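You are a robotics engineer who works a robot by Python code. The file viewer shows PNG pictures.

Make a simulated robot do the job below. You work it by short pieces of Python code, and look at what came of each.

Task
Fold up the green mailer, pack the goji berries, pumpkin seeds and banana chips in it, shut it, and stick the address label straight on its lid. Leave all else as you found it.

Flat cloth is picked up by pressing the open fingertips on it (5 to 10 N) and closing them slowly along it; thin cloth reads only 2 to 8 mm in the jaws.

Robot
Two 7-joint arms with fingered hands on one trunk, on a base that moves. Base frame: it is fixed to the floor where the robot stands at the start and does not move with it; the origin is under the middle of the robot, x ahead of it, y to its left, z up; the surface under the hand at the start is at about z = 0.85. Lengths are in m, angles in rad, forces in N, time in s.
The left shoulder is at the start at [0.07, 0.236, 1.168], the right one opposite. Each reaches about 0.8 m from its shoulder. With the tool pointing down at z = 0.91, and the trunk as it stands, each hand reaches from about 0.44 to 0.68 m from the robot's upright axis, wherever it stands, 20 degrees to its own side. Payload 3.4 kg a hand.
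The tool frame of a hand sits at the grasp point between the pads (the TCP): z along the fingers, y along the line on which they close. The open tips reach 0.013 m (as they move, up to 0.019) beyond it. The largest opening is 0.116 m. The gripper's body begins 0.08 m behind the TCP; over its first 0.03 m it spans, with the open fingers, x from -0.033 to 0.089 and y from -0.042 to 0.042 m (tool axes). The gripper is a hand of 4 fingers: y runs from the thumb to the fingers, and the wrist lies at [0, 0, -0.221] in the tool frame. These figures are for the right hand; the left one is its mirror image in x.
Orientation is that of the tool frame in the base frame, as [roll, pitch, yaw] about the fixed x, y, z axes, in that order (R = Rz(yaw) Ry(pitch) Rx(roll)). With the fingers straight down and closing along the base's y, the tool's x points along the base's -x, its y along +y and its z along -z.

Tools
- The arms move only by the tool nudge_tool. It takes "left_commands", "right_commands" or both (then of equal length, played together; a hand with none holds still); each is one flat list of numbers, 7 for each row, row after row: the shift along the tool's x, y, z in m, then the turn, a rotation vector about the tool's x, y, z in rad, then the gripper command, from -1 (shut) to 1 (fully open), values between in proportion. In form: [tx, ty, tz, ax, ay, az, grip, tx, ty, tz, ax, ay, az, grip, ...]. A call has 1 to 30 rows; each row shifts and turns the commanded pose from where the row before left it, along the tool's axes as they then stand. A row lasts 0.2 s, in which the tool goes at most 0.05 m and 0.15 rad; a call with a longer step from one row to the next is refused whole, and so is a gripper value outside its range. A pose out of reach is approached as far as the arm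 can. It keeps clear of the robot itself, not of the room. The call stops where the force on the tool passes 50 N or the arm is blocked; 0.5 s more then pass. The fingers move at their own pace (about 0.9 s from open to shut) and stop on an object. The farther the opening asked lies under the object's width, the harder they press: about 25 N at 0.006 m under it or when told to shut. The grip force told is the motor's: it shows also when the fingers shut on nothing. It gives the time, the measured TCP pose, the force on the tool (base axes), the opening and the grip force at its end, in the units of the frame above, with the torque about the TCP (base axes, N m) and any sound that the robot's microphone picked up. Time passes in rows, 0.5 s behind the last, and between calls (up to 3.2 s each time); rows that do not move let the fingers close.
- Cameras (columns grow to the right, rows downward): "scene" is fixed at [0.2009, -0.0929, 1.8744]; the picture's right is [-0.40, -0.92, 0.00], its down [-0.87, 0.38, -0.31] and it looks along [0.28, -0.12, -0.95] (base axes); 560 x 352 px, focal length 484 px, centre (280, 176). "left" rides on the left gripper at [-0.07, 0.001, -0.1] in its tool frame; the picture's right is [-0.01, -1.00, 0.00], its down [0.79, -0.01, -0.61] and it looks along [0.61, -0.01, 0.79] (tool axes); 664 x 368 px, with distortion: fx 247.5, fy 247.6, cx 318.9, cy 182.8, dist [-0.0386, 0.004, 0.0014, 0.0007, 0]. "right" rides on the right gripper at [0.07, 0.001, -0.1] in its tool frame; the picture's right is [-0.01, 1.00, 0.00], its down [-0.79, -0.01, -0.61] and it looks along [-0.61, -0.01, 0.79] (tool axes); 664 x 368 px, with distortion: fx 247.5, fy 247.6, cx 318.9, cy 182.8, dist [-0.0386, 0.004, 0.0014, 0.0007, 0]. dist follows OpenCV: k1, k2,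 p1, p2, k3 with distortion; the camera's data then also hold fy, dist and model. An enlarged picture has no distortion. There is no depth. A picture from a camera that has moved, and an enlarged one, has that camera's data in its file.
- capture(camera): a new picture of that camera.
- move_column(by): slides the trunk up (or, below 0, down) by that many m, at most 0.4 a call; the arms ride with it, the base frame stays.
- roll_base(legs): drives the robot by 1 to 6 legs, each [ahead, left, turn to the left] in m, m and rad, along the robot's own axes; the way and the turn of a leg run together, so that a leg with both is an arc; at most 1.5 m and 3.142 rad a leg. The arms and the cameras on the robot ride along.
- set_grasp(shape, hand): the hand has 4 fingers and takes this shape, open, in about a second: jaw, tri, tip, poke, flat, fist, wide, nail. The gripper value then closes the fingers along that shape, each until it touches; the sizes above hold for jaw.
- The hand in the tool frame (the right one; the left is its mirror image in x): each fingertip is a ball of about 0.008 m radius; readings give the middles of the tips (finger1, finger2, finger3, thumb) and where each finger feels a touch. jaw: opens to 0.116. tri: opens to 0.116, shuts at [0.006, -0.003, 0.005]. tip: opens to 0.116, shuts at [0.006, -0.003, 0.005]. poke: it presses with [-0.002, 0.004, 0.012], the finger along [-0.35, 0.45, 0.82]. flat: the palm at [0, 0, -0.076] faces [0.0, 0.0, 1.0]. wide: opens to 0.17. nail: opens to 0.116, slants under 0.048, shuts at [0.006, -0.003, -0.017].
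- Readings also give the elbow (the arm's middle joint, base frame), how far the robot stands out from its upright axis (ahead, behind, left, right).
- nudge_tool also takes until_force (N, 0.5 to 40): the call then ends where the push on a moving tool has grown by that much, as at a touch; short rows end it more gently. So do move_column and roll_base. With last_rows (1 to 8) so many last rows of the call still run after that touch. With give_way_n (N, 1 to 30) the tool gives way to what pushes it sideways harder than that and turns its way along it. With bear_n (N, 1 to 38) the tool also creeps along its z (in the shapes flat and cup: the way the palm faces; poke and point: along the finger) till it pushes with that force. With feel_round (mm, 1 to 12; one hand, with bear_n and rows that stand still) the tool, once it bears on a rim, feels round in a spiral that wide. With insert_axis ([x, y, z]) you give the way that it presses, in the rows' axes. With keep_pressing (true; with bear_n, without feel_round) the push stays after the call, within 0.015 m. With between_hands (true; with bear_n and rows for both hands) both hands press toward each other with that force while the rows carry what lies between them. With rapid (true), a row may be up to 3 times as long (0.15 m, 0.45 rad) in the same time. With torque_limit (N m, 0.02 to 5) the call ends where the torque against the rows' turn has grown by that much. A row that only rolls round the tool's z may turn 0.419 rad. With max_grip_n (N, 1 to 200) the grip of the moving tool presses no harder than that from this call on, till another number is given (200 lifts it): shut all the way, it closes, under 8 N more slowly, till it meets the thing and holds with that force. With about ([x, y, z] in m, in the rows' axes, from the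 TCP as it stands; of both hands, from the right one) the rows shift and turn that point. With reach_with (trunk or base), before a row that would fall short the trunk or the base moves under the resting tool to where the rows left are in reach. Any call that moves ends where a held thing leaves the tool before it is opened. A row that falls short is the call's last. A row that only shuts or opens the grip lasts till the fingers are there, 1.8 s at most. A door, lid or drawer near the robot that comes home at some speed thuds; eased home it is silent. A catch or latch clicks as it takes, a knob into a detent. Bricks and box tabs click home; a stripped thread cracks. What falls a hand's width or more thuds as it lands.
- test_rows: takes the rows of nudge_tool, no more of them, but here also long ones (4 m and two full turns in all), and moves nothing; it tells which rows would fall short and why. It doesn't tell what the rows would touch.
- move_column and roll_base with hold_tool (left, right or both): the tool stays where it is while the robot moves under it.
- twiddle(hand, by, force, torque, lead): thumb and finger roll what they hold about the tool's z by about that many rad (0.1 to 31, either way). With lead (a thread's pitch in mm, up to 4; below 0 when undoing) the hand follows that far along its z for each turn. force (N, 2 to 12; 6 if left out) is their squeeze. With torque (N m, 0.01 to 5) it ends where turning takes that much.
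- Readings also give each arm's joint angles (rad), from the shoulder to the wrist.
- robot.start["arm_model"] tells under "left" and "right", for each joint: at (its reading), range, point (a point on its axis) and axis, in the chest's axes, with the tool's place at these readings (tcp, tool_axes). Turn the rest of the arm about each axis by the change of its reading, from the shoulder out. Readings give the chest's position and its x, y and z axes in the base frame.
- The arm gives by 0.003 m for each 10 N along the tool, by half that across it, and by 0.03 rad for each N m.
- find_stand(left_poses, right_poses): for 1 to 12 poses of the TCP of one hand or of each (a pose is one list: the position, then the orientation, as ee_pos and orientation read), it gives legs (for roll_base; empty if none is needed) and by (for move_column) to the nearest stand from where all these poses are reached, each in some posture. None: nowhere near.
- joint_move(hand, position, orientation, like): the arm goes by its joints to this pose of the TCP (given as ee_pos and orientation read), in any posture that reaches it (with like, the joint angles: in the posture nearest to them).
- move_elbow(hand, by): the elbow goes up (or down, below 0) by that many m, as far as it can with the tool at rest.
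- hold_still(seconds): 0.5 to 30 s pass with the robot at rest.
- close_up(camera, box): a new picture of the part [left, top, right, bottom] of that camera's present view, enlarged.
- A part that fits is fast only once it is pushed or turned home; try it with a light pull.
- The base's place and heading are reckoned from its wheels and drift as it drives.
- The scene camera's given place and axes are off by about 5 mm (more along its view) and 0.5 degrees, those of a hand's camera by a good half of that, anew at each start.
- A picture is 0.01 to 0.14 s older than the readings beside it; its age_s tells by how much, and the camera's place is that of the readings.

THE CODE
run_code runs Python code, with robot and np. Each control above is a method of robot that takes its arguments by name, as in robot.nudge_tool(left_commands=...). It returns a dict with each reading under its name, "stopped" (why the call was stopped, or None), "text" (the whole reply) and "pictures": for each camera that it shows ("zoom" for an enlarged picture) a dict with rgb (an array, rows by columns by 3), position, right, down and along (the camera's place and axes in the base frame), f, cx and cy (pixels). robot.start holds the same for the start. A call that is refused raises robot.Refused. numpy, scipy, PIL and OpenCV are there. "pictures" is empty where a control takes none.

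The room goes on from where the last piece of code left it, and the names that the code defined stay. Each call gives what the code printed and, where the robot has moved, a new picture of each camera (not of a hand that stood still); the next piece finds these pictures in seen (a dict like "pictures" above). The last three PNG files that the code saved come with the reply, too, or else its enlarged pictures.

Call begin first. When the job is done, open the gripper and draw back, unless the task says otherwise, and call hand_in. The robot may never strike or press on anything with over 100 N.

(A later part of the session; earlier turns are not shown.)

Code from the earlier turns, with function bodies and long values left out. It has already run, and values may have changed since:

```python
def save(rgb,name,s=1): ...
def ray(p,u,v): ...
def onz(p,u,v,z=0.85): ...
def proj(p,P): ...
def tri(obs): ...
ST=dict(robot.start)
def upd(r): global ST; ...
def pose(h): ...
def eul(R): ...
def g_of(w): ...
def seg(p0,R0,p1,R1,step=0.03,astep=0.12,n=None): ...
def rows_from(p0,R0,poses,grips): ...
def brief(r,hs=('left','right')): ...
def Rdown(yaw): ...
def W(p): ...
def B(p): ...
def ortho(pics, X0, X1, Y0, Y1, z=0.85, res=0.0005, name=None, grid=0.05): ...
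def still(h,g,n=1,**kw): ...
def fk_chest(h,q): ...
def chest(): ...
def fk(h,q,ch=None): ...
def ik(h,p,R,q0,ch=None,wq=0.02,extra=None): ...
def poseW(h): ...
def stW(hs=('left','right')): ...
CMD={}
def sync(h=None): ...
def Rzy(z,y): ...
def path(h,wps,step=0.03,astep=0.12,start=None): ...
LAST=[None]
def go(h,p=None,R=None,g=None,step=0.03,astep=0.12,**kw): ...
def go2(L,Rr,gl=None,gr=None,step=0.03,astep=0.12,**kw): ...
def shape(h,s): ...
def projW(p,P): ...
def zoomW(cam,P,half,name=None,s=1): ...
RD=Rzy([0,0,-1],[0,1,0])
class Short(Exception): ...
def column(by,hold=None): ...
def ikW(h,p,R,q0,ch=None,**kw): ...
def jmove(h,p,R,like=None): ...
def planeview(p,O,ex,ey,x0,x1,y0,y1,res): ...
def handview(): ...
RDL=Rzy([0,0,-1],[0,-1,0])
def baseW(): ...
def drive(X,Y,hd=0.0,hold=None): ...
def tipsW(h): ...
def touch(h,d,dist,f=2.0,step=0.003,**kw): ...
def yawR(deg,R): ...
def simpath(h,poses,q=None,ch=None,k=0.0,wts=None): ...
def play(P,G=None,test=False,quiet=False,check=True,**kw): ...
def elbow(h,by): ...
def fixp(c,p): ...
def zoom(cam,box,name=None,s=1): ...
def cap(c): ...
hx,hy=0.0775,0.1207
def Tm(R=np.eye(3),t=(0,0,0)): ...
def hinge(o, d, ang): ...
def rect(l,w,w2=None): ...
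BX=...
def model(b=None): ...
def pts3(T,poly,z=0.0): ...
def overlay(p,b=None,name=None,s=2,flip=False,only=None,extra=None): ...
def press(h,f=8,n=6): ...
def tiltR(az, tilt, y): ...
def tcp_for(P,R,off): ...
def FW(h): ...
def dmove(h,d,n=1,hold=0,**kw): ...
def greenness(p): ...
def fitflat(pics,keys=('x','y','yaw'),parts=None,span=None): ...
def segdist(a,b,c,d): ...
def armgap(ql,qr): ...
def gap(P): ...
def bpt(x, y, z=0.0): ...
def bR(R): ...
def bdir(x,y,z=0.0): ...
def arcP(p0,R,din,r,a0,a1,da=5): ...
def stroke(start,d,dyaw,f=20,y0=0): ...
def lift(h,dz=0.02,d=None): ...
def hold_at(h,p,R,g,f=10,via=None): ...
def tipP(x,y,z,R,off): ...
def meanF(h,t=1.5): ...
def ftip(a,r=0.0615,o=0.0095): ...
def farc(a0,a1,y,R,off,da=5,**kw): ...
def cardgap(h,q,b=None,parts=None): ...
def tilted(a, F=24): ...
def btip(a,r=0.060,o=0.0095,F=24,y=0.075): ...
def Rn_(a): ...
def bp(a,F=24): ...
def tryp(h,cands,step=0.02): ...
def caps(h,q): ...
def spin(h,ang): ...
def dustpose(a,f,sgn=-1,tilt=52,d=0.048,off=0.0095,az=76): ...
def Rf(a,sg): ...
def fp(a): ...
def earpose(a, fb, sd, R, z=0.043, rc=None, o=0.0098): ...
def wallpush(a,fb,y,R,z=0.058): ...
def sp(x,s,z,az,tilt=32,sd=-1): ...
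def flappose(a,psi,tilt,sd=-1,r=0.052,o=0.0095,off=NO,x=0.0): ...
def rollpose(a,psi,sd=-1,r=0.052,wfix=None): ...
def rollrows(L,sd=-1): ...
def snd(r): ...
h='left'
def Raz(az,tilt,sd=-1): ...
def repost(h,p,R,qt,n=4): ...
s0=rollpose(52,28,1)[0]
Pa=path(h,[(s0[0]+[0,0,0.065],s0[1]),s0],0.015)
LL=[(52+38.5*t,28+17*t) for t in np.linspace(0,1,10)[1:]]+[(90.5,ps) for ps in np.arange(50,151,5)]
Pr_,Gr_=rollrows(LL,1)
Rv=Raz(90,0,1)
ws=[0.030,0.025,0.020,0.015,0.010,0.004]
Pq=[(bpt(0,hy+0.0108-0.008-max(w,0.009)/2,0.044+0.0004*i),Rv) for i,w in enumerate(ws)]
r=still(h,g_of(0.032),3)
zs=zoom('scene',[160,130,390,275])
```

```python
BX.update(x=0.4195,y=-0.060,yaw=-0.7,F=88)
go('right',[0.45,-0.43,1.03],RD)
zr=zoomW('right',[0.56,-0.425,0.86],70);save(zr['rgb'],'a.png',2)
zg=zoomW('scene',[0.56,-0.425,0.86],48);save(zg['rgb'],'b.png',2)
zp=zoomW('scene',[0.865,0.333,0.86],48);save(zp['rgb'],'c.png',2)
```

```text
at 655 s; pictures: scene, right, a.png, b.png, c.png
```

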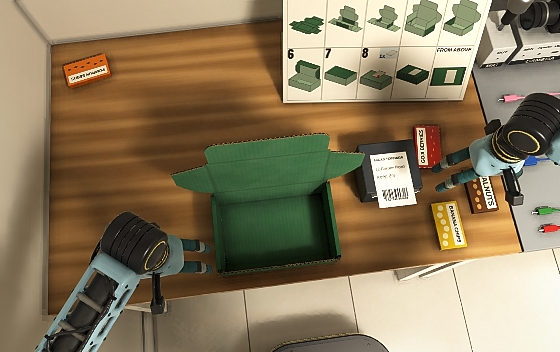

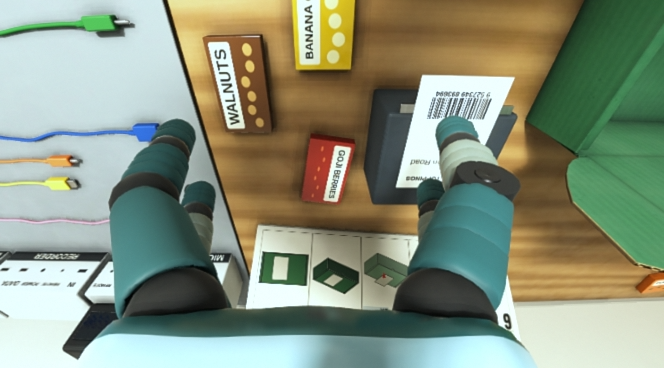

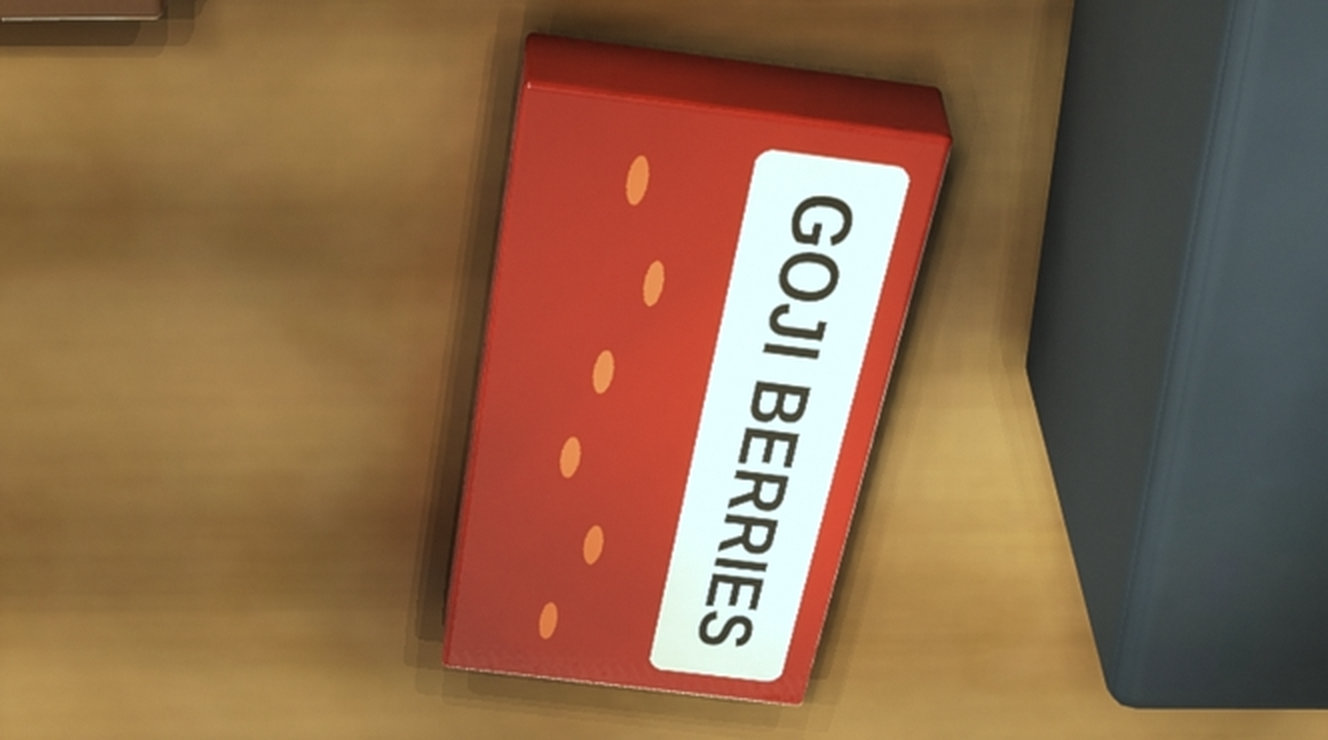

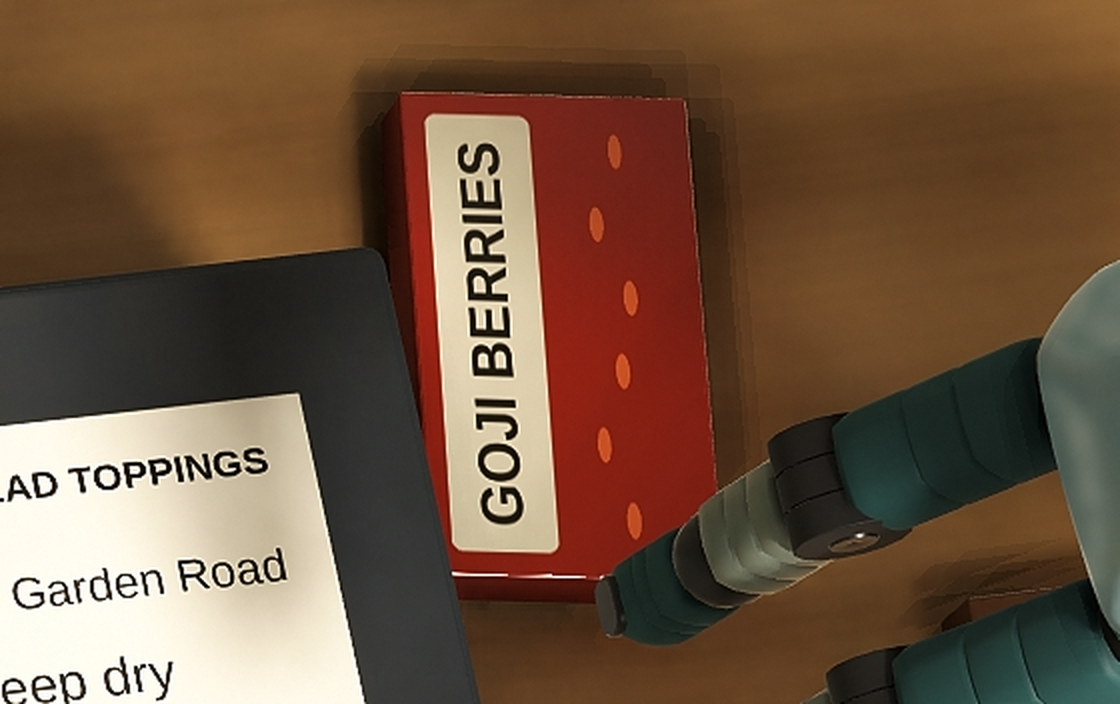

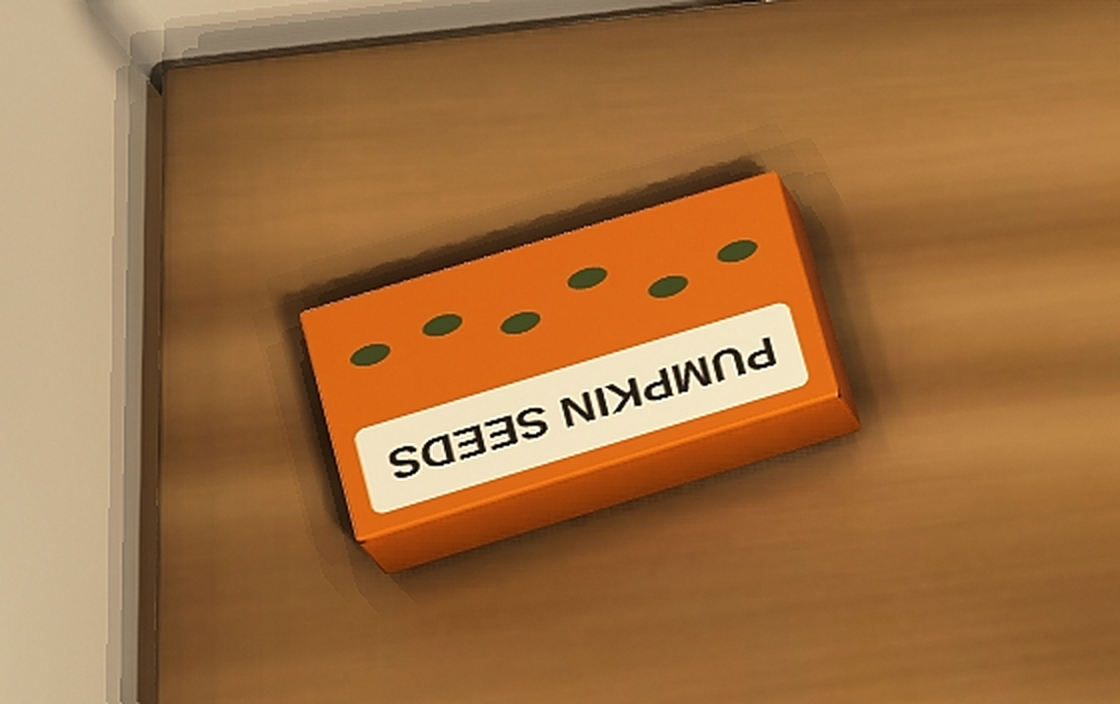

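```python
def onW(p,u,v,z,s=2): return W(onz(p,u/s,v/s,z))
def height(p,top,bot,s=2):
    b=onW(p,*bot,0.85,s);zs_=np.linspace(0.85,0.97,241)
    return zs_[np.argmin([np.linalg.norm(onW(p,*top,z,s)[:2]-b[:2]) for z in zs_])]
zg_=height(zr,(527,86),(527,34));print('goji top',zg_,height(zr,(952,138),(940,88)))
C=np.array([onW(zr,*uv,zg_) for uv in[(527,86),(952,138),(803,705),(443,665)]]);print(C,C.mean(0),np.linalg.norm(C[0]-C[1]),np.linalg.norm(C[1]-C[2]),np.degrees(np.arctan2(*(C[2]+C[3]-C[0]-C[1])[1::-1])))
print([onW(zg,*uv,zg_) for uv in[(400,93),(686,99)]]);GO=C.mean(0);GOa=np.degrees(np.arctan2(*(C[2]+C[3]-C[0]-C[1])[1::-1]))
print('printer side',onW(zr,1028,368,0.85),onW(zr,1072,0,0.85))
zp_=height(zp,(358,541),(388,574));print('pumpkin top',zp_,height(zp,(839,396),(861,428)))
C=np.array([onW(zp,*uv,zp_) for uv in[(300,312),(778,172),(839,396),(358,541)]]);print(C,C.mean(0),np.linalg.norm(C[0]-C[1]),np.linalg.norm(C[1]-C[2]),np.degrees(np.arctan2(*(C[0]+C[3]-C[1]-C[2])[1::-1])))
PU=C.mean(0);PUa=np.degrees(np.arctan2(*(C[0]+C[3]-C[1]-C[2])[1::-1]))
```

```text
goji top 0.8644999999999999 0.8634999999999999
[[ 0.5129 -0.443   0.8645]
 [ 0.5207 -0.3892  0.8645]
 [ 0.6178 -0.4041  0.8645]
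 [ 0.6091 -0.4585  0.8645]] [ 0.5651 -0.4237  0.8645] 0.0543465040079835 0.09818832980477259 -8.924587628735491
[array([ 0.6174, -0.4041,  0.8645]), array([ 0.6087, -0.459 ,  0.8645])]
printer side [ 0.566  -0.3729  0.85  ] [ 0.5088 -0.373   0.85  ]
pumpkin top 0.8644999999999999 0.863
[[0.8803 0.3848 0.8645]
 [0.9001 0.2868 0.8645]
 [0.8458 0.2758 0.8645]
 [0.8257 0.3731 0.8645]] [0.863  0.3301 0.8645] 0.09992726469800361 0.05533263215512962 101.52921520803812
at 655 s; pictures: none, as the robot has not moved
```

```python
go('left',[0.31,0.14,1.0],RDL)
drive(0.04,-0.175)
def Ry_(deg): return Rzy([0,0,-1],[np.cos(np.radians(deg)),np.sin(np.radians(deg)),0])
Rg=Ry_(GOa+180)
P=path('right',[([GO[0],GO[1],0.98],Rg),([GO[0],GO[1],0.895],Rg)],0.02)
if play({'right':P},test=True):
    play({'right':P},{'right':1})
    ortho([cap('right')],0.48,0.66,-0.52,-0.33,z=0.8645,res=0.0003,name='a.png',grid=0.02)
stW()
```

```text
drive None (array([ 0.0391, -0.1757]), np.float64(0.0010166925631097112)) [0.54, 0.263, 0.574, 0.514]
test: every row is in reach
  left p [0.3912 0.1384 1.0007] y [ 0. -1.  0.] z [ 0. -0. -1.] F [-0.3  0.7  0. ] op 0.1162 elb [0.149 0.326 1.238] q [ 0.22  1.38 -0.41  2.27  1.31 -1.55 -0.8 ]
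  right p [ 0.5647 -0.4238  0.8968] y [-0.99  0.16  0.  ] z [-0. -0. -1.] F [ 0.2 -0.1  0.4] op 0.1149 elb [ 0.334 -0.567  1.264] q [ 1.5   0.7  -2.02  1.37  1.62 -1.08 -2.31]
at 662 s; pictures: scene, right, left, a.png
```

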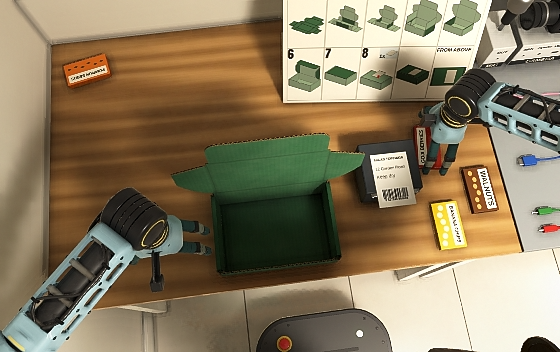

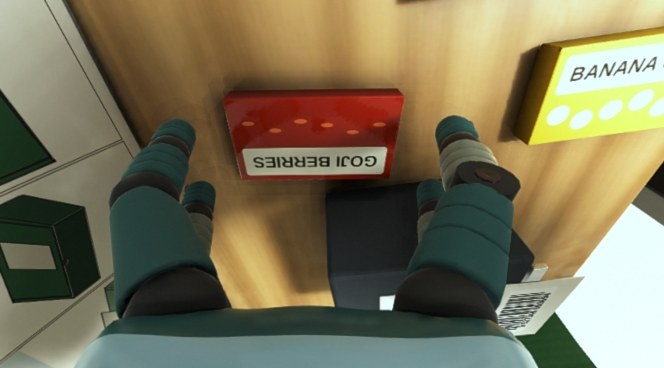

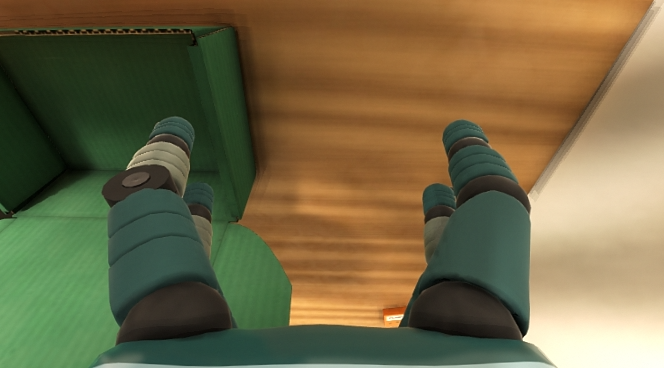

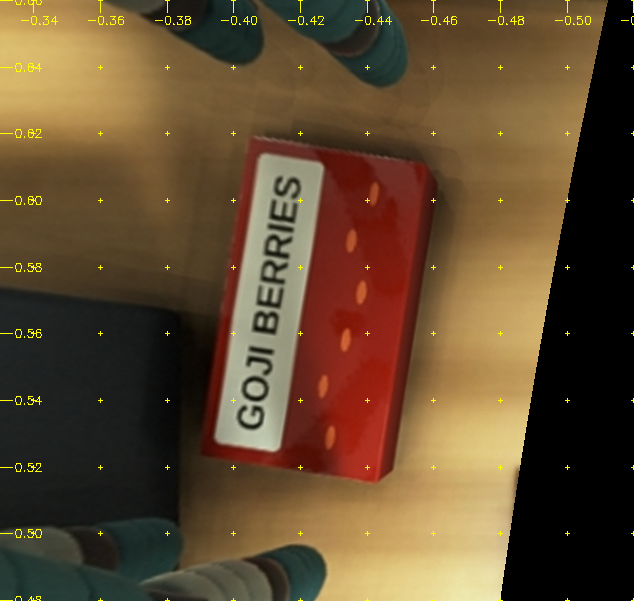

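```python
h='right'
go(h,[0.567,-0.4243,0.865],Rg,step=0.008,until_force=4)
r=still(h,-1,1,max_grip_n=10);print(ST['right_opening'],r.get('right_touch'))
def carry_in(h,wps,R,z,x=0.004):
    P=path(h,wps+[(bpt(x-0.015,0,0.125),R),(bpt(x,0,0.10),R),(bpt(x,0,z+0.012),R)],0.02)
    if not play({h:P},test=True): raise Short('no')
    print('gap',gap({h:P}));play({h:P})
    touch(h,[0,0,-1],0.02,2.5,step=0.002,quiet=True);stW([h])
carry_in(h,[([0.567,-0.4243,0.985],Rg),([0.41,-0.42,0.985],Ry_(120)),([0.40,-0.27,0.985],bR(RD))],bR(RD),0.018)
```

```text
0.0946 [[0.0194, 0.0509, 0.0027], [-0.0192, 0.0508, 0.0029], [-0.0191, -0.0478, 0.004], [0.018, -0.0482, 0.0023]]
test: every row is in reach
gap 0.092
  right p [ 0.4227 -0.0609  0.8687] y [0.01 1.   0.  ] z [-0.  0. -1.] F [0.3 0.1 0. ] op 0.0944 elb [ 0.362 -0.335  1.216] q [ 1.29 -0.18 -1.96  1.19  1.42 -1.16 -0.1 ]
at 677 s; pictures: scene, right
```

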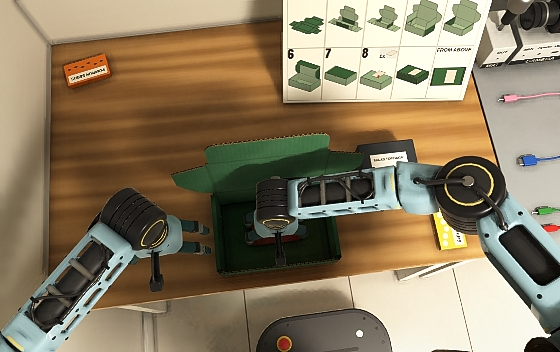

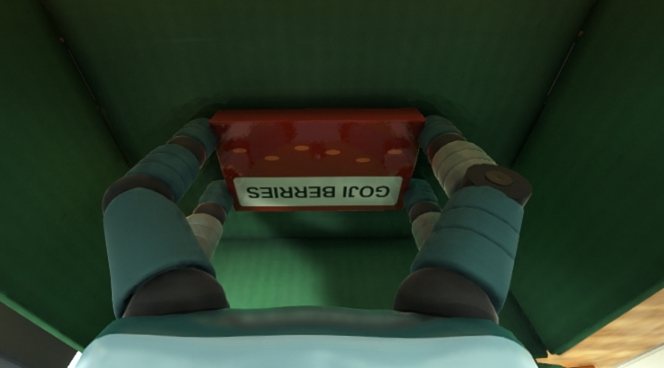

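```python
still(h,1);dmove(h,[-0.012,0,0.12],6);go(h,[0.33,-0.38,1.06],RD)
go('left',[0.42,0.15,1.04],RDL)
column(-0.05)
drive(0.15,-0.175);stW()
def chat(X,Y,z=None):
    c,C=chest();return (B([X,Y,c[2] if z is None else z]),C)
Rk=tiltR(PUa-90,42,-np.array([np.cos(np.radians(PUa)),np.sin(np.radians(PUa)),0]))
LOW=np.array([-0.019,0,0.005])
print((Rk@LOW))
pk=tcp_for([PU[0],PU[1],0.8595],Rk,LOW);print(pk,pk-Rk[:,2]*0.221)
for Y in(-0.175,-0.12,-0.09):
    q,ep,er,pts=ikW('left',pk,Rk,ST['left_joint angles'],chat(0.15,Y));print(Y,q.round(2),round(ep,4),pts[3])
```

```text
>> right hand out of reach, approached as far as the arm can: row 12 (row 12: joint 4 at its end (1 is at the shoulder); short by 0.03 m and 0.0 rad)
Traceback (most recent call last):
  File "code101", line 2, in <module>
    still(h,1);dmove(h,[-0.012,0,0.12],6);go(h,[0.33,-0.38,1.06],RD)
                                          ~~^^^^^^^^^^^^^^^^^^^^^^^^
  File "code11", line 43, in go
    return play({h:path(h,[(p,R)],step,astep)},{h:GR[h] if g is None else g},**kw)
  File "code26", line 9, in play
    return _play(P,G,test,quiet,**kw)
  File "code13", line 24, in play
    if short: raise Short(' | '.join(extra))
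              ^^^^^^^^^^^^^^^^^^^^^^^^^^^^^^
Short: right hand out of reach, approached as far as the arm can: row 12 (row 12: joint 4 at its end (1 is at the shoulder); short by 0.03 m and 0.0 rad)
at 683 s; pictures: scene, right
```

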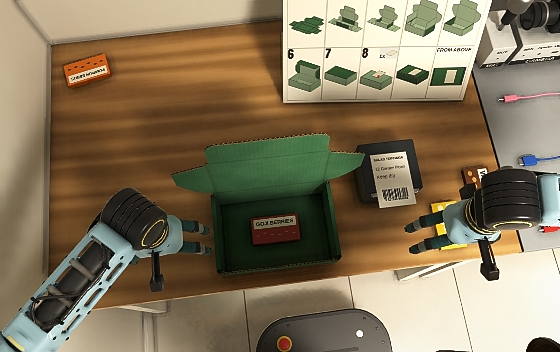

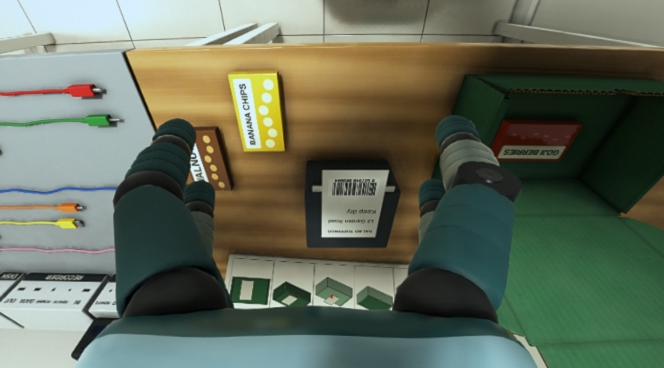

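```python
go('right',[0.39,-0.5,1.07],RD)
go('left',[0.43,0.2,1.04],RDL,-1)
column(-0.05)
drive(0.15,-0.175);stW()
def chat(X,Y,z=None):
    c,C=chest();return (B([X,Y,c[2] if z is None else z]),C)
Rk=tiltR(PUa-90,42,-np.array([np.cos(np.radians(PUa)),np.sin(np.radians(PUa)),0]))
LOW=np.array([-0.019,0,0.005])
print((Rk@LOW))
pk=tcp_for([PU[0],PU[1],0.8595],Rk,LOW);print(pk,pk-Rk[:,2]*0.221)
for Y in(-0.175,-0.12,-0.09):
    q,ep,er,pts=ikW('left',pk,Rk,ST['left_joint angles'],chat(0.15,Y));print(Y,q.round(2),round(ep,4),pts[3])
```

```text
column None [-0.758, 0.182]
drive None (array([ 0.1554, -0.1763]), np.float64(1.6692563109710346e-05)) [0.433, 0.263, 0.574, 0.574]
  left p [0.5368 0.1985 0.9929] y [ 0. -1.  0.] z [ 0. -0. -1.] F [-0.4 -0.4 -0.6] op 0.0 elb [0.26  0.331 1.216] q [ 0.27  1.44 -0.34  2.07  1.43 -1.57 -1.03]
  right p [ 0.5018 -0.4989  1.0217] y [0. 1. 0.] z [-0.  0. -1.] F [-0.1 -0.2 -0.6] op 0.116 elb [ 0.257 -0.684  1.255] q [ 1.82  1.54 -1.86  2.29  1.55 -1.53 -0.82]
[-0.0106 -0.0022 -0.0164]
[0.8735 0.3323 0.8759] [0.7286 0.3027 1.0402]
-0.175 [ 1.08  0.48 -0.75  0.2   1.11 -0.49 -1.84] 0.018 [0.4503 0.1706 1.1521]
-0.12 [ 1.08  0.39 -0.63  0.2   0.87 -0.53 -1.71] 0.0023 [0.4584 0.2052 1.1515]
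-0.09 [ 0.99  0.46 -0.78  0.49  0.78 -0.6  -1.4 ] 0.0 [0.4415 0.251  1.1298]
at 689 s; pictures: scene, right, left
```

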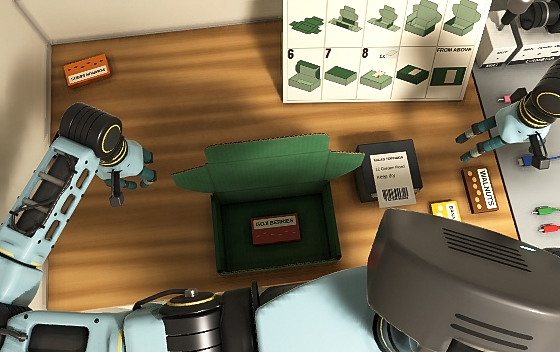

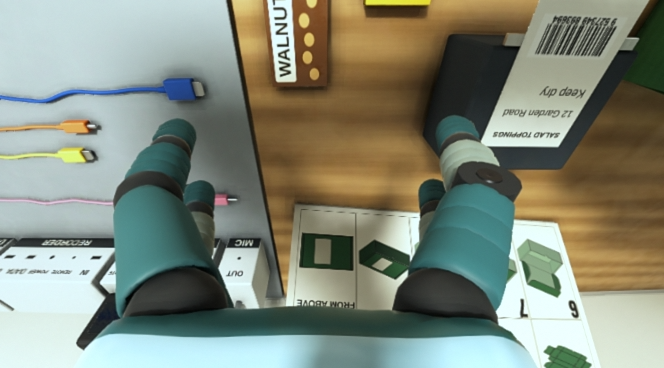

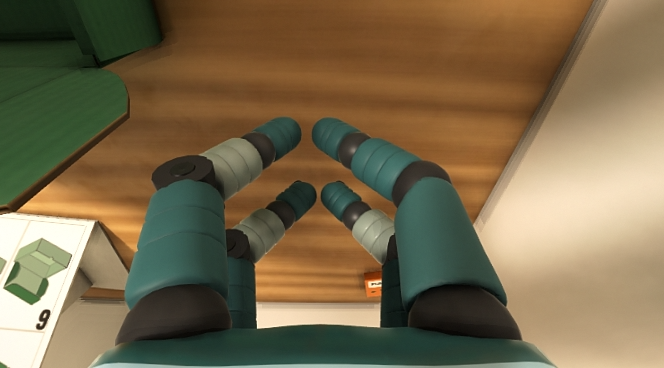

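```python
h='left'
P=path(h,[([0.62,0.22,0.98],tiltR(10,15,[0,-1,0])),([0.83,0.27,0.94],Rk)],0.02)
if play({h:P},test=True):
    play({h:P},{h:1});stW([h])
    drive(0.17,-0.145,hold='left');stW([h])
    if W(ST['left_elbow'])[1]<0.325: drive(0.175,-0.115,hold='left');stW([h])
    ortho([cap('left')],0.78,0.96,0.24,0.44,z=0.8645,res=0.0003,name='a.png',grid=0.02)
```

```text
left elbow/wrist max Y 0.330
test: every row is in reach
  left p [0.8316 0.2691 0.9413] y [ 0.2  -0.98 -0.  ] z [ 0.65  0.14 -0.74] F [ 0.1 -0.9 -1. ] op 0.1157 elb [0.379 0.238 1.11 ] q [ 0.72  0.75 -0.53  1.15  0.66 -0.92 -1.24]
drive None (array([ 0.1677, -0.1413]), np.float64(0.005016692563109715)) [0.706, 0.263, 0.493, 0.575]
  left p [0.8311 0.2694 0.9418] y [ 0.2  -0.98 -0.  ] z [ 0.65  0.14 -0.74] F [-0.   0.1 -0.4] op 0.1157 elb [0.378 0.267 1.104] q [ 0.64  0.77 -0.54  1.31  0.6  -0.97 -1.1 ]
drive None (array([ 0.1748, -0.1168]), np.float64(-0.004983307436890294)) [0.696, 0.263, 0.489, 0.575]
  left p [0.831  0.269  0.9434] y [ 0.2  -0.98 -0.  ] z [ 0.66  0.13 -0.74] F [-0.2 -0.3  0.2] op 0.1157 elb [0.383 0.3   1.097] q [ 0.6   0.77 -0.54  1.41  0.55 -1.01 -1.02]
at 696 s; pictures: scene, right, left, a.png
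```

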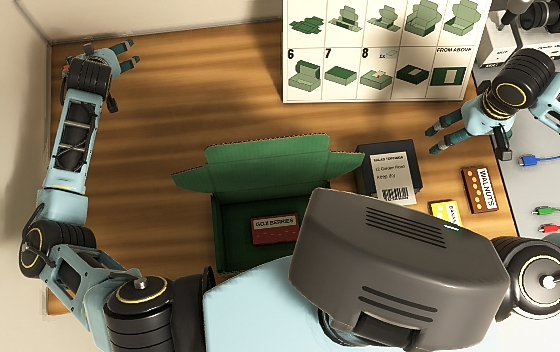

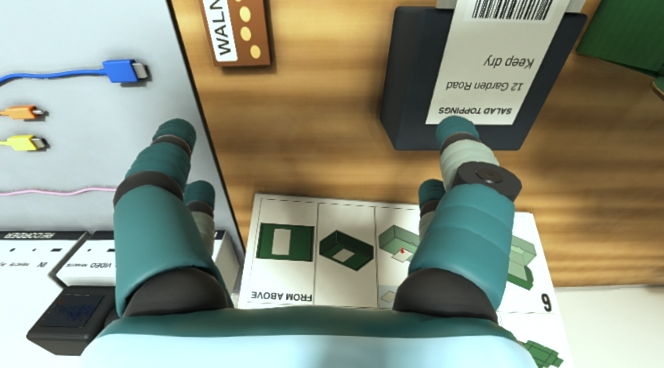

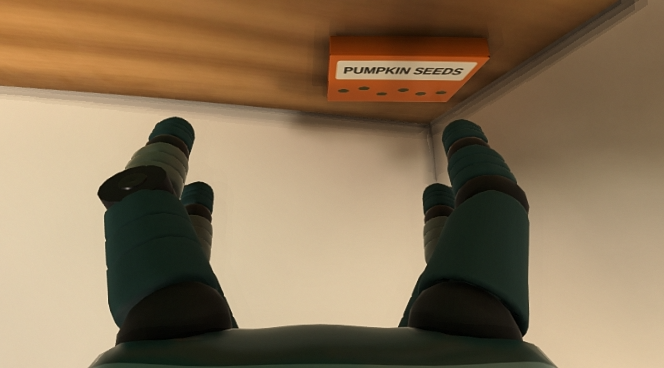

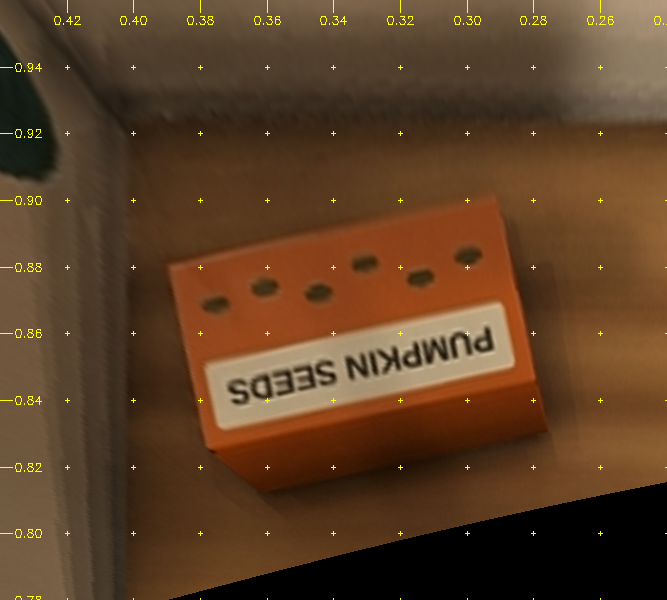

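```python
PU=np.array([0.863,0.3345,0.8645]);pk=tcp_for([PU[0],PU[1],0.8598],Rk,LOW)
P=path(h,[(pk+[-0.005,0,0.035],Rk)],0.015)
if play({h:P+[(pk,Rk)]},test=True):
    play({h:P});go(h,pk,Rk,step=0.006,until_force=3);stW([h])
    r=still(h,-1,1,max_grip_n=10);print(ST['left_opening'],r.get('left_touch'))
    save(cap('left')['rgb'],'a.png')
    Rk2=yawR(-11.5,Rk);P=path(h,[(tcp_for([0.70,0.235,0.8608],Rk2,LOW),Rk2)],0.012)
    play({h:P},test=True)
```

```text
left elbow/wrist max Y 0.307
test: every row is in reach
  left p [0.8735 0.3358 0.8735] y [ 0.2  -0.98  0.  ] z [ 0.65  0.13 -0.75] F [-0.1  0.3 -0.6] op 0.1157 elb [0.432 0.258 1.105] q [ 0.8   0.59 -0.57  0.75  0.7  -0.69 -1.41]
0.0974 [[-0.0197, 0.0521, -0.0001], None, None, [-0.0203, -0.0551, 0.0035]]
left elbow/wrist max Y 0.354
test: every row is in reach
at 701 s; pictures: scene, left, a.png
```

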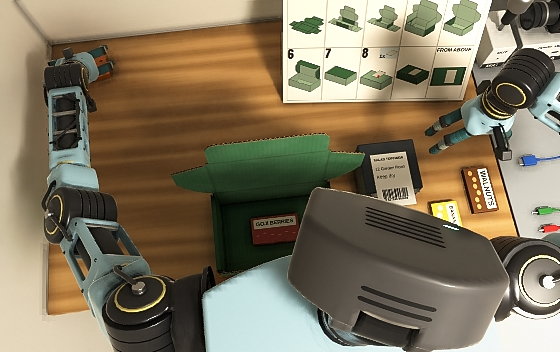

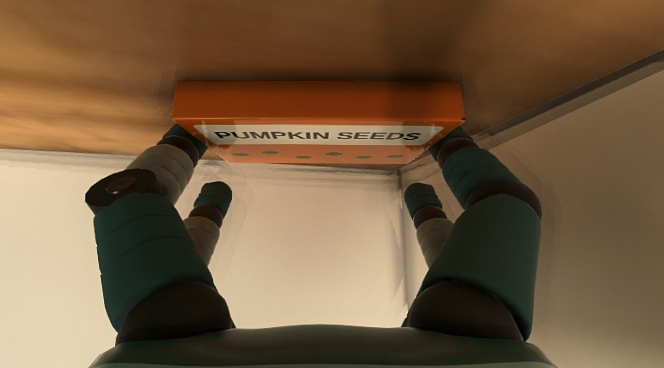

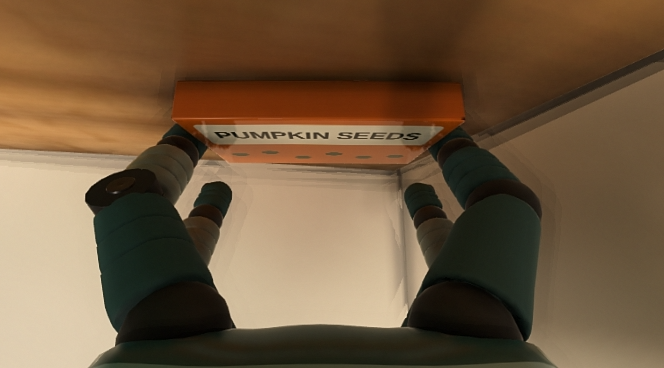

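```python
play({h:P});stW([h]);still(h,1)
play({h:path(h,[(CMD[h][0]+[0.01,0,0.04],None),([0.70,0.235,0.90],RDL)],0.015)});stW([h])
ortho([cap('left')],0.62,0.78,0.15,0.32,z=0.8645,res=0.0003,name='a.png',grid=0.02)
```

```text
left p [0.7112 0.2346 0.8754] y [ 0. -1. -0.] z [ 0.67  0.   -0.74] F [-1.2  0.4  1.7] op 0.0626 elb [0.286 0.345 1.104] q [ 0.08  1.03 -0.44  1.83  0.52 -0.78 -0.9 ]
  left p [0.7    0.2348 0.8988] y [ 0. -1. -0.] z [-0.  0. -1.] F [0.4 0.3 0. ] op 0.1159 elb [0.402 0.299 1.111] q [ 0.72  0.78 -0.65  1.36  0.97 -1.65 -1.28]
at 708 s; pictures: scene, left, a.png
```

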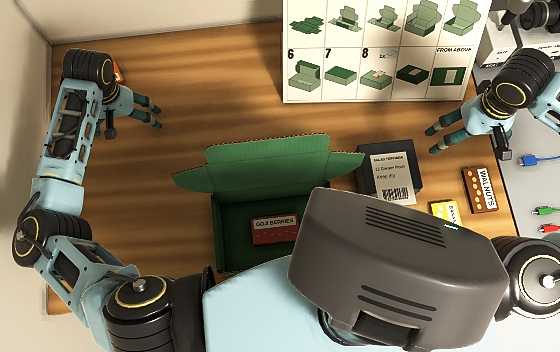

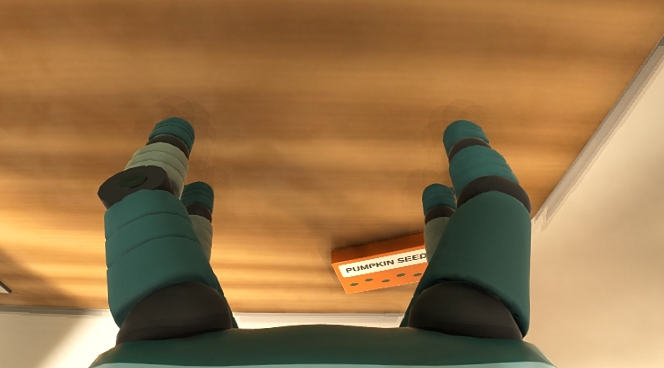

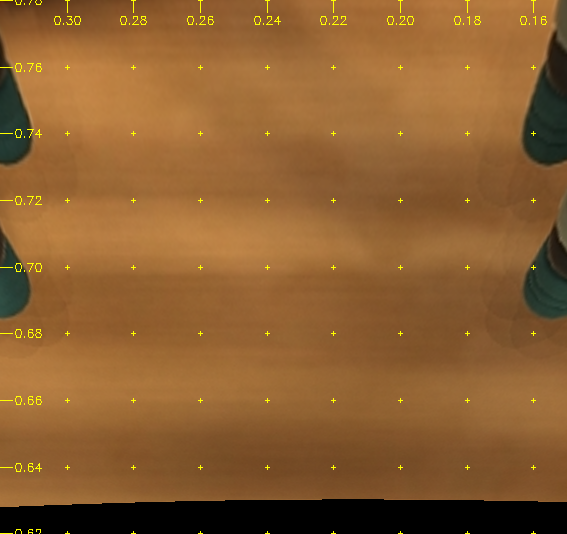

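```python
go(h,[0.72,0.26,0.93],tiltR(10,15,[0,-1,0]))
pl=cap('left');z=zoomW('left',[0.84,0.31,0.86],90)
ortho([pl,z],0.76,0.94,0.22,0.42,z=0.8645,res=0.0003,name='a.png',grid=0.02);stW()
```

```text
left p [0.72   0.2589 0.9278] y [ 0.01 -1.   -0.04] z [ 0.26  0.04 -0.97] F [0.9 0.2 0.6] op 0.1159 elb [0.366 0.326 1.121] q [ 0.6   0.93 -0.57  1.57  0.92 -1.46 -1.22]
  right p [ 0.5232 -0.4417  1.0195] y [0.01 1.   0.  ] z [-0.  0. -1.] F [-0.6  0.   0.3] op 0.116 elb [ 0.276 -0.626  1.254] q [ 1.82  1.54 -1.86  2.29  1.55 -1.53 -0.82]
at 709 s; pictures: scene, left, a.png
```

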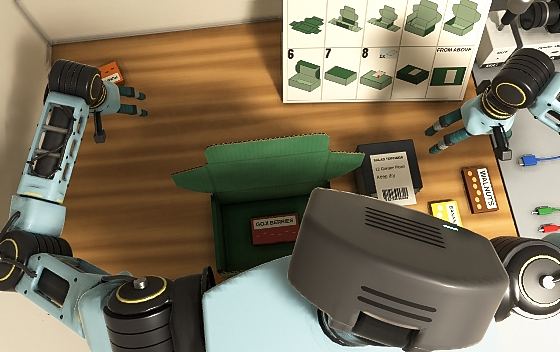

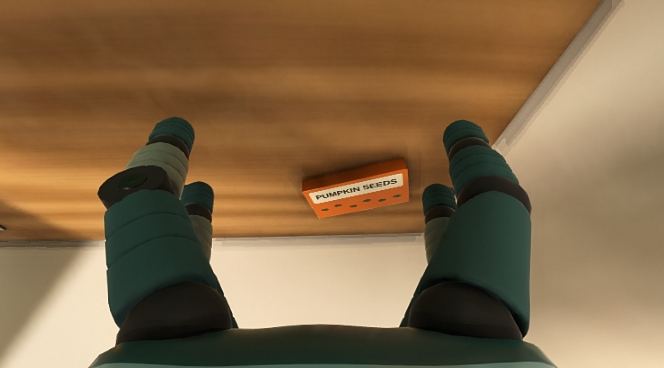

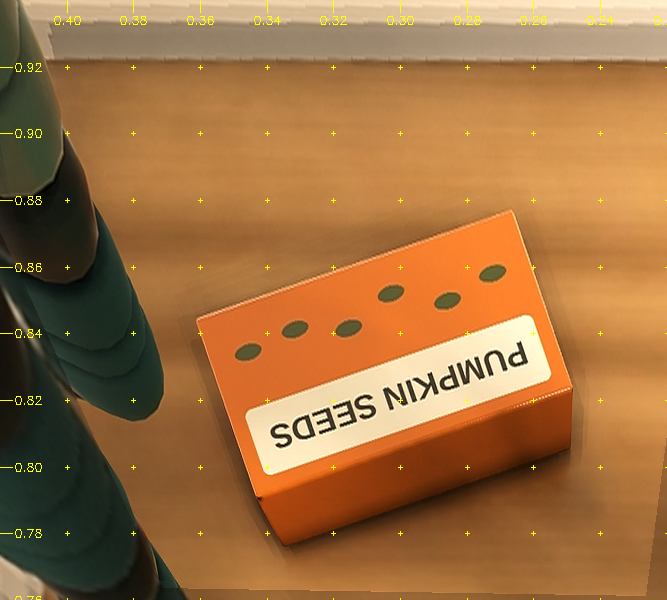

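```python
PU=np.array([0.834,0.3045,0.8645]);PUa=109
ya=-np.array([np.cos(np.radians(PUa)),np.sin(np.radians(PUa)),0])
go(h,[0.80,0.28,0.92],tiltR(19,12,ya),test=True);go(h,[0.80,0.28,0.92],tiltR(19,12,ya))
drive(0.25,-0.115,hold='left');stW()
Rk=tiltR(19,0,ya)
P=path(h,[([PU[0],PU[1],0.895],Rk)],0.015)
if play({h:P+[(np.array([PU[0],PU[1],0.865]),Rk)]},test=True):
    play({h:P});ortho([cap('left')],0.76,0.94,0.22,0.42,z=0.8645,res=0.0003,name='a.png',grid=0.02);stW([h])
```

```text
left elbow/wrist max Y 0.308
test: every row is in reach
drive None (array([ 0.2528, -0.1146]), np.float64(0.0010166925631097112)) [0.602, 0.263, 0.505, 0.574]
  left p [0.8004 0.2808 0.9182] y [ 0.33 -0.94  0.  ] z [ 0.19  0.06 -0.98] F [ 0.8  0.  -1.2] op 0.1159 elb [0.452 0.313 1.115] q [ 0.64  0.85 -0.55  1.44  0.87 -1.52 -0.99]
  right p [ 0.5995 -0.4387  1.0191] y [0. 1. 0.] z [-0.  0. -1.] F [-0.  -0.3  0.3] op 0.116 elb [ 0.353 -0.622  1.256] q [ 1.82  1.54 -1.86  2.29  1.55 -1.53 -0.82]
left elbow/wrist max Y 0.305
test: every row is in reach
  left p [0.833  0.3024 0.8963] y [ 0.33 -0.95 -0.01] z [ 0.    0.01 -1.  ] F [-0.1  0.2 -0.8] op 0.1159 elb [0.528 0.256 1.144] q [ 0.99  0.59 -0.65  0.74  0.84 -1.56 -1.31]
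at 714 s; pictures: scene, right, left, a.png
```

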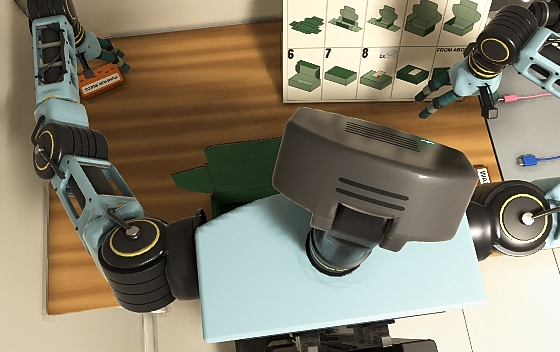

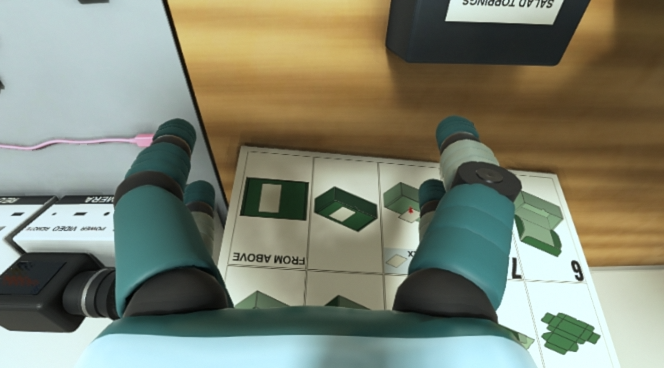

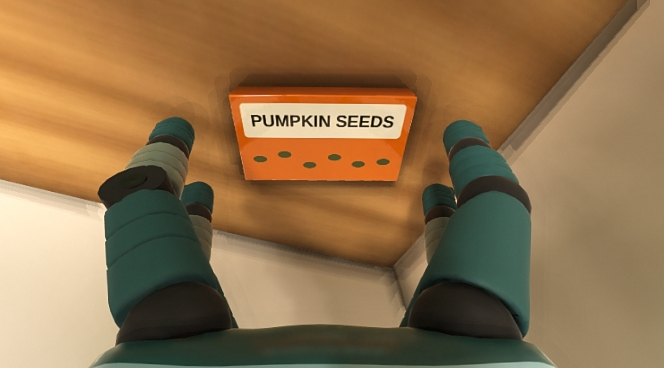

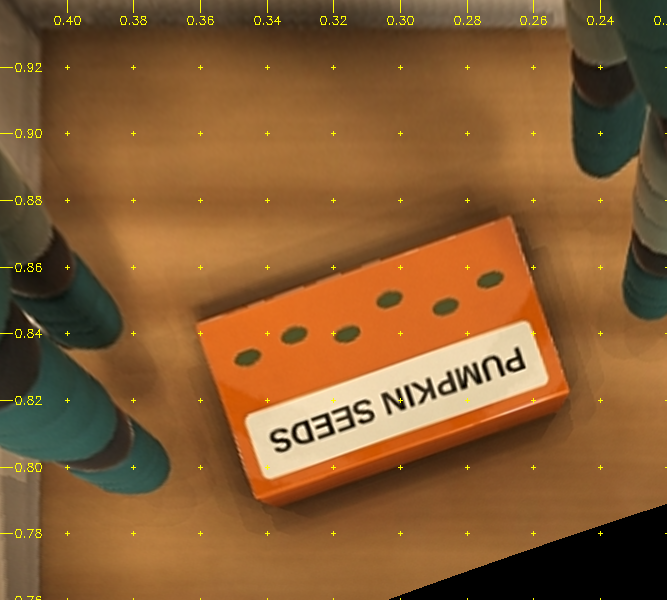

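```python
sync(h);go(h,[0.833,0.3048,0.865],Rk,step=0.008,until_force=4)
r=still(h,-1,1,max_grip_n=12);print(ST['left_opening'],r.get('left_touch'))
go(h,[0.825,0.30,0.90],step=0.01);print(ST['left_opening'],LAST[0].get('left_touch'),FW(h))
go(h,[0.80,0.27,0.95],RDL,step=0.015)
drive(0.0,-0.115);stW()
```

```text
0.0977 [[-0.019, 0.0498, 0.0012], [0.0194, 0.0503, 0.0004], [0.0184, -0.0503, 0.0022], [-0.0183, -0.0501, 0.0024]]
0.0976 [[-0.0195, 0.0508, 0.0012], [0.019, 0.0504, 0.0014], [0.0182, -0.0492, 0.0021], [-0.0182, -0.0494, 0.0022]] [ 0.3851  0.1082 -0.5   ]
drive None (array([-0.0087, -0.1136]), np.float64(1.6692563109710346e-05)) [0.589, 0.263, 0.486, 0.574]
  left p [0.5391 0.2732 0.9511] y [ 0. -1.  0.] z [ 0. -0. -1.] F [ 0.1  1.  -1. ] op 0.0976 elb [0.234 0.296 1.13 ] q [ 0.86  0.75 -0.6   1.22  0.95 -1.75 -1.41]
  right p [ 0.337  -0.4369  1.0204] y [0. 1. 0.] z [ 0.  0. -1.] F [ 0.9 -0.9  0.1] op 0.116 elb [ 0.094 -0.624  1.254] q [ 1.82  1.54 -1.86  2.29  1.55 -1.53 -0.82]
at 722 s; pictures: scene, right, left
```

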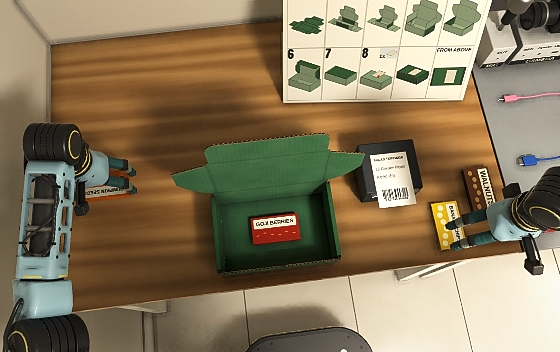

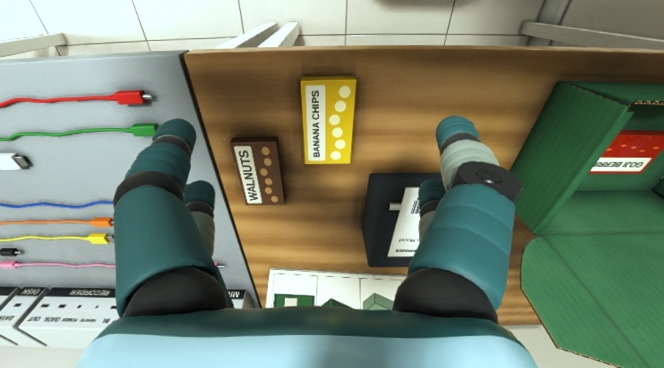

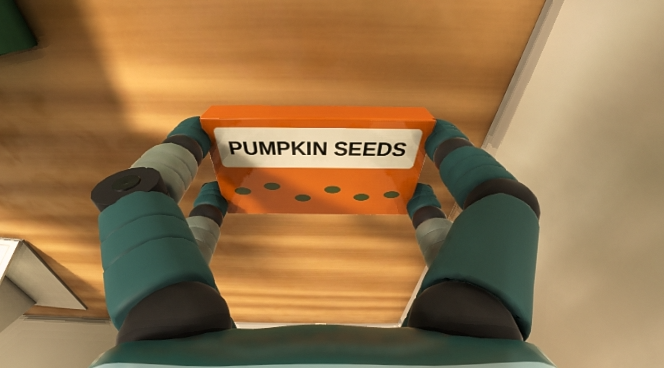

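```python
drive(-0.03,-0.15);column(0.06)
P=path(h,[([0.40,0.22,0.985],RDL),(bpt(-0.015,0,0.125),bR(RDL))],0.02)
if play({h:P},test=True):
    play({h:P});overlay(cap('left'),name='a.png',flip=True);overlay(cap('right'),name='b.png',flip=True);stW()
```

```text
drive None (array([-0.0353, -0.1488]), np.float64(-0.0019833074368902914)) [0.591, 0.263, 0.486, 0.573]
column None [-0.819, 0.121]
left elbow/wrist max Y 0.326
test: every row is in reach
  left p [ 0.4022 -0.0613  0.9749] y [-0.01 -1.    0.  ] z [ 0. -0. -1.] F [ 0.3  0.4 -1.3] op 0.0976 elb [0.23  0.186 1.142] q [ 0.78  0.46 -1.01  1.79  0.9  -1.81 -0.55]
  right p [ 0.3192 -0.4738  1.078 ] y [0.01 1.   0.  ] z [-0.  0. -1.] F [-0.9  0.3  0.1] op 0.116 elb [ 0.072 -0.663  1.313] q [ 1.84  1.54 -1.88  2.29  1.55 -1.53 -0.82]
at 731 s; pictures: scene, right, left, a.png, b.png
```

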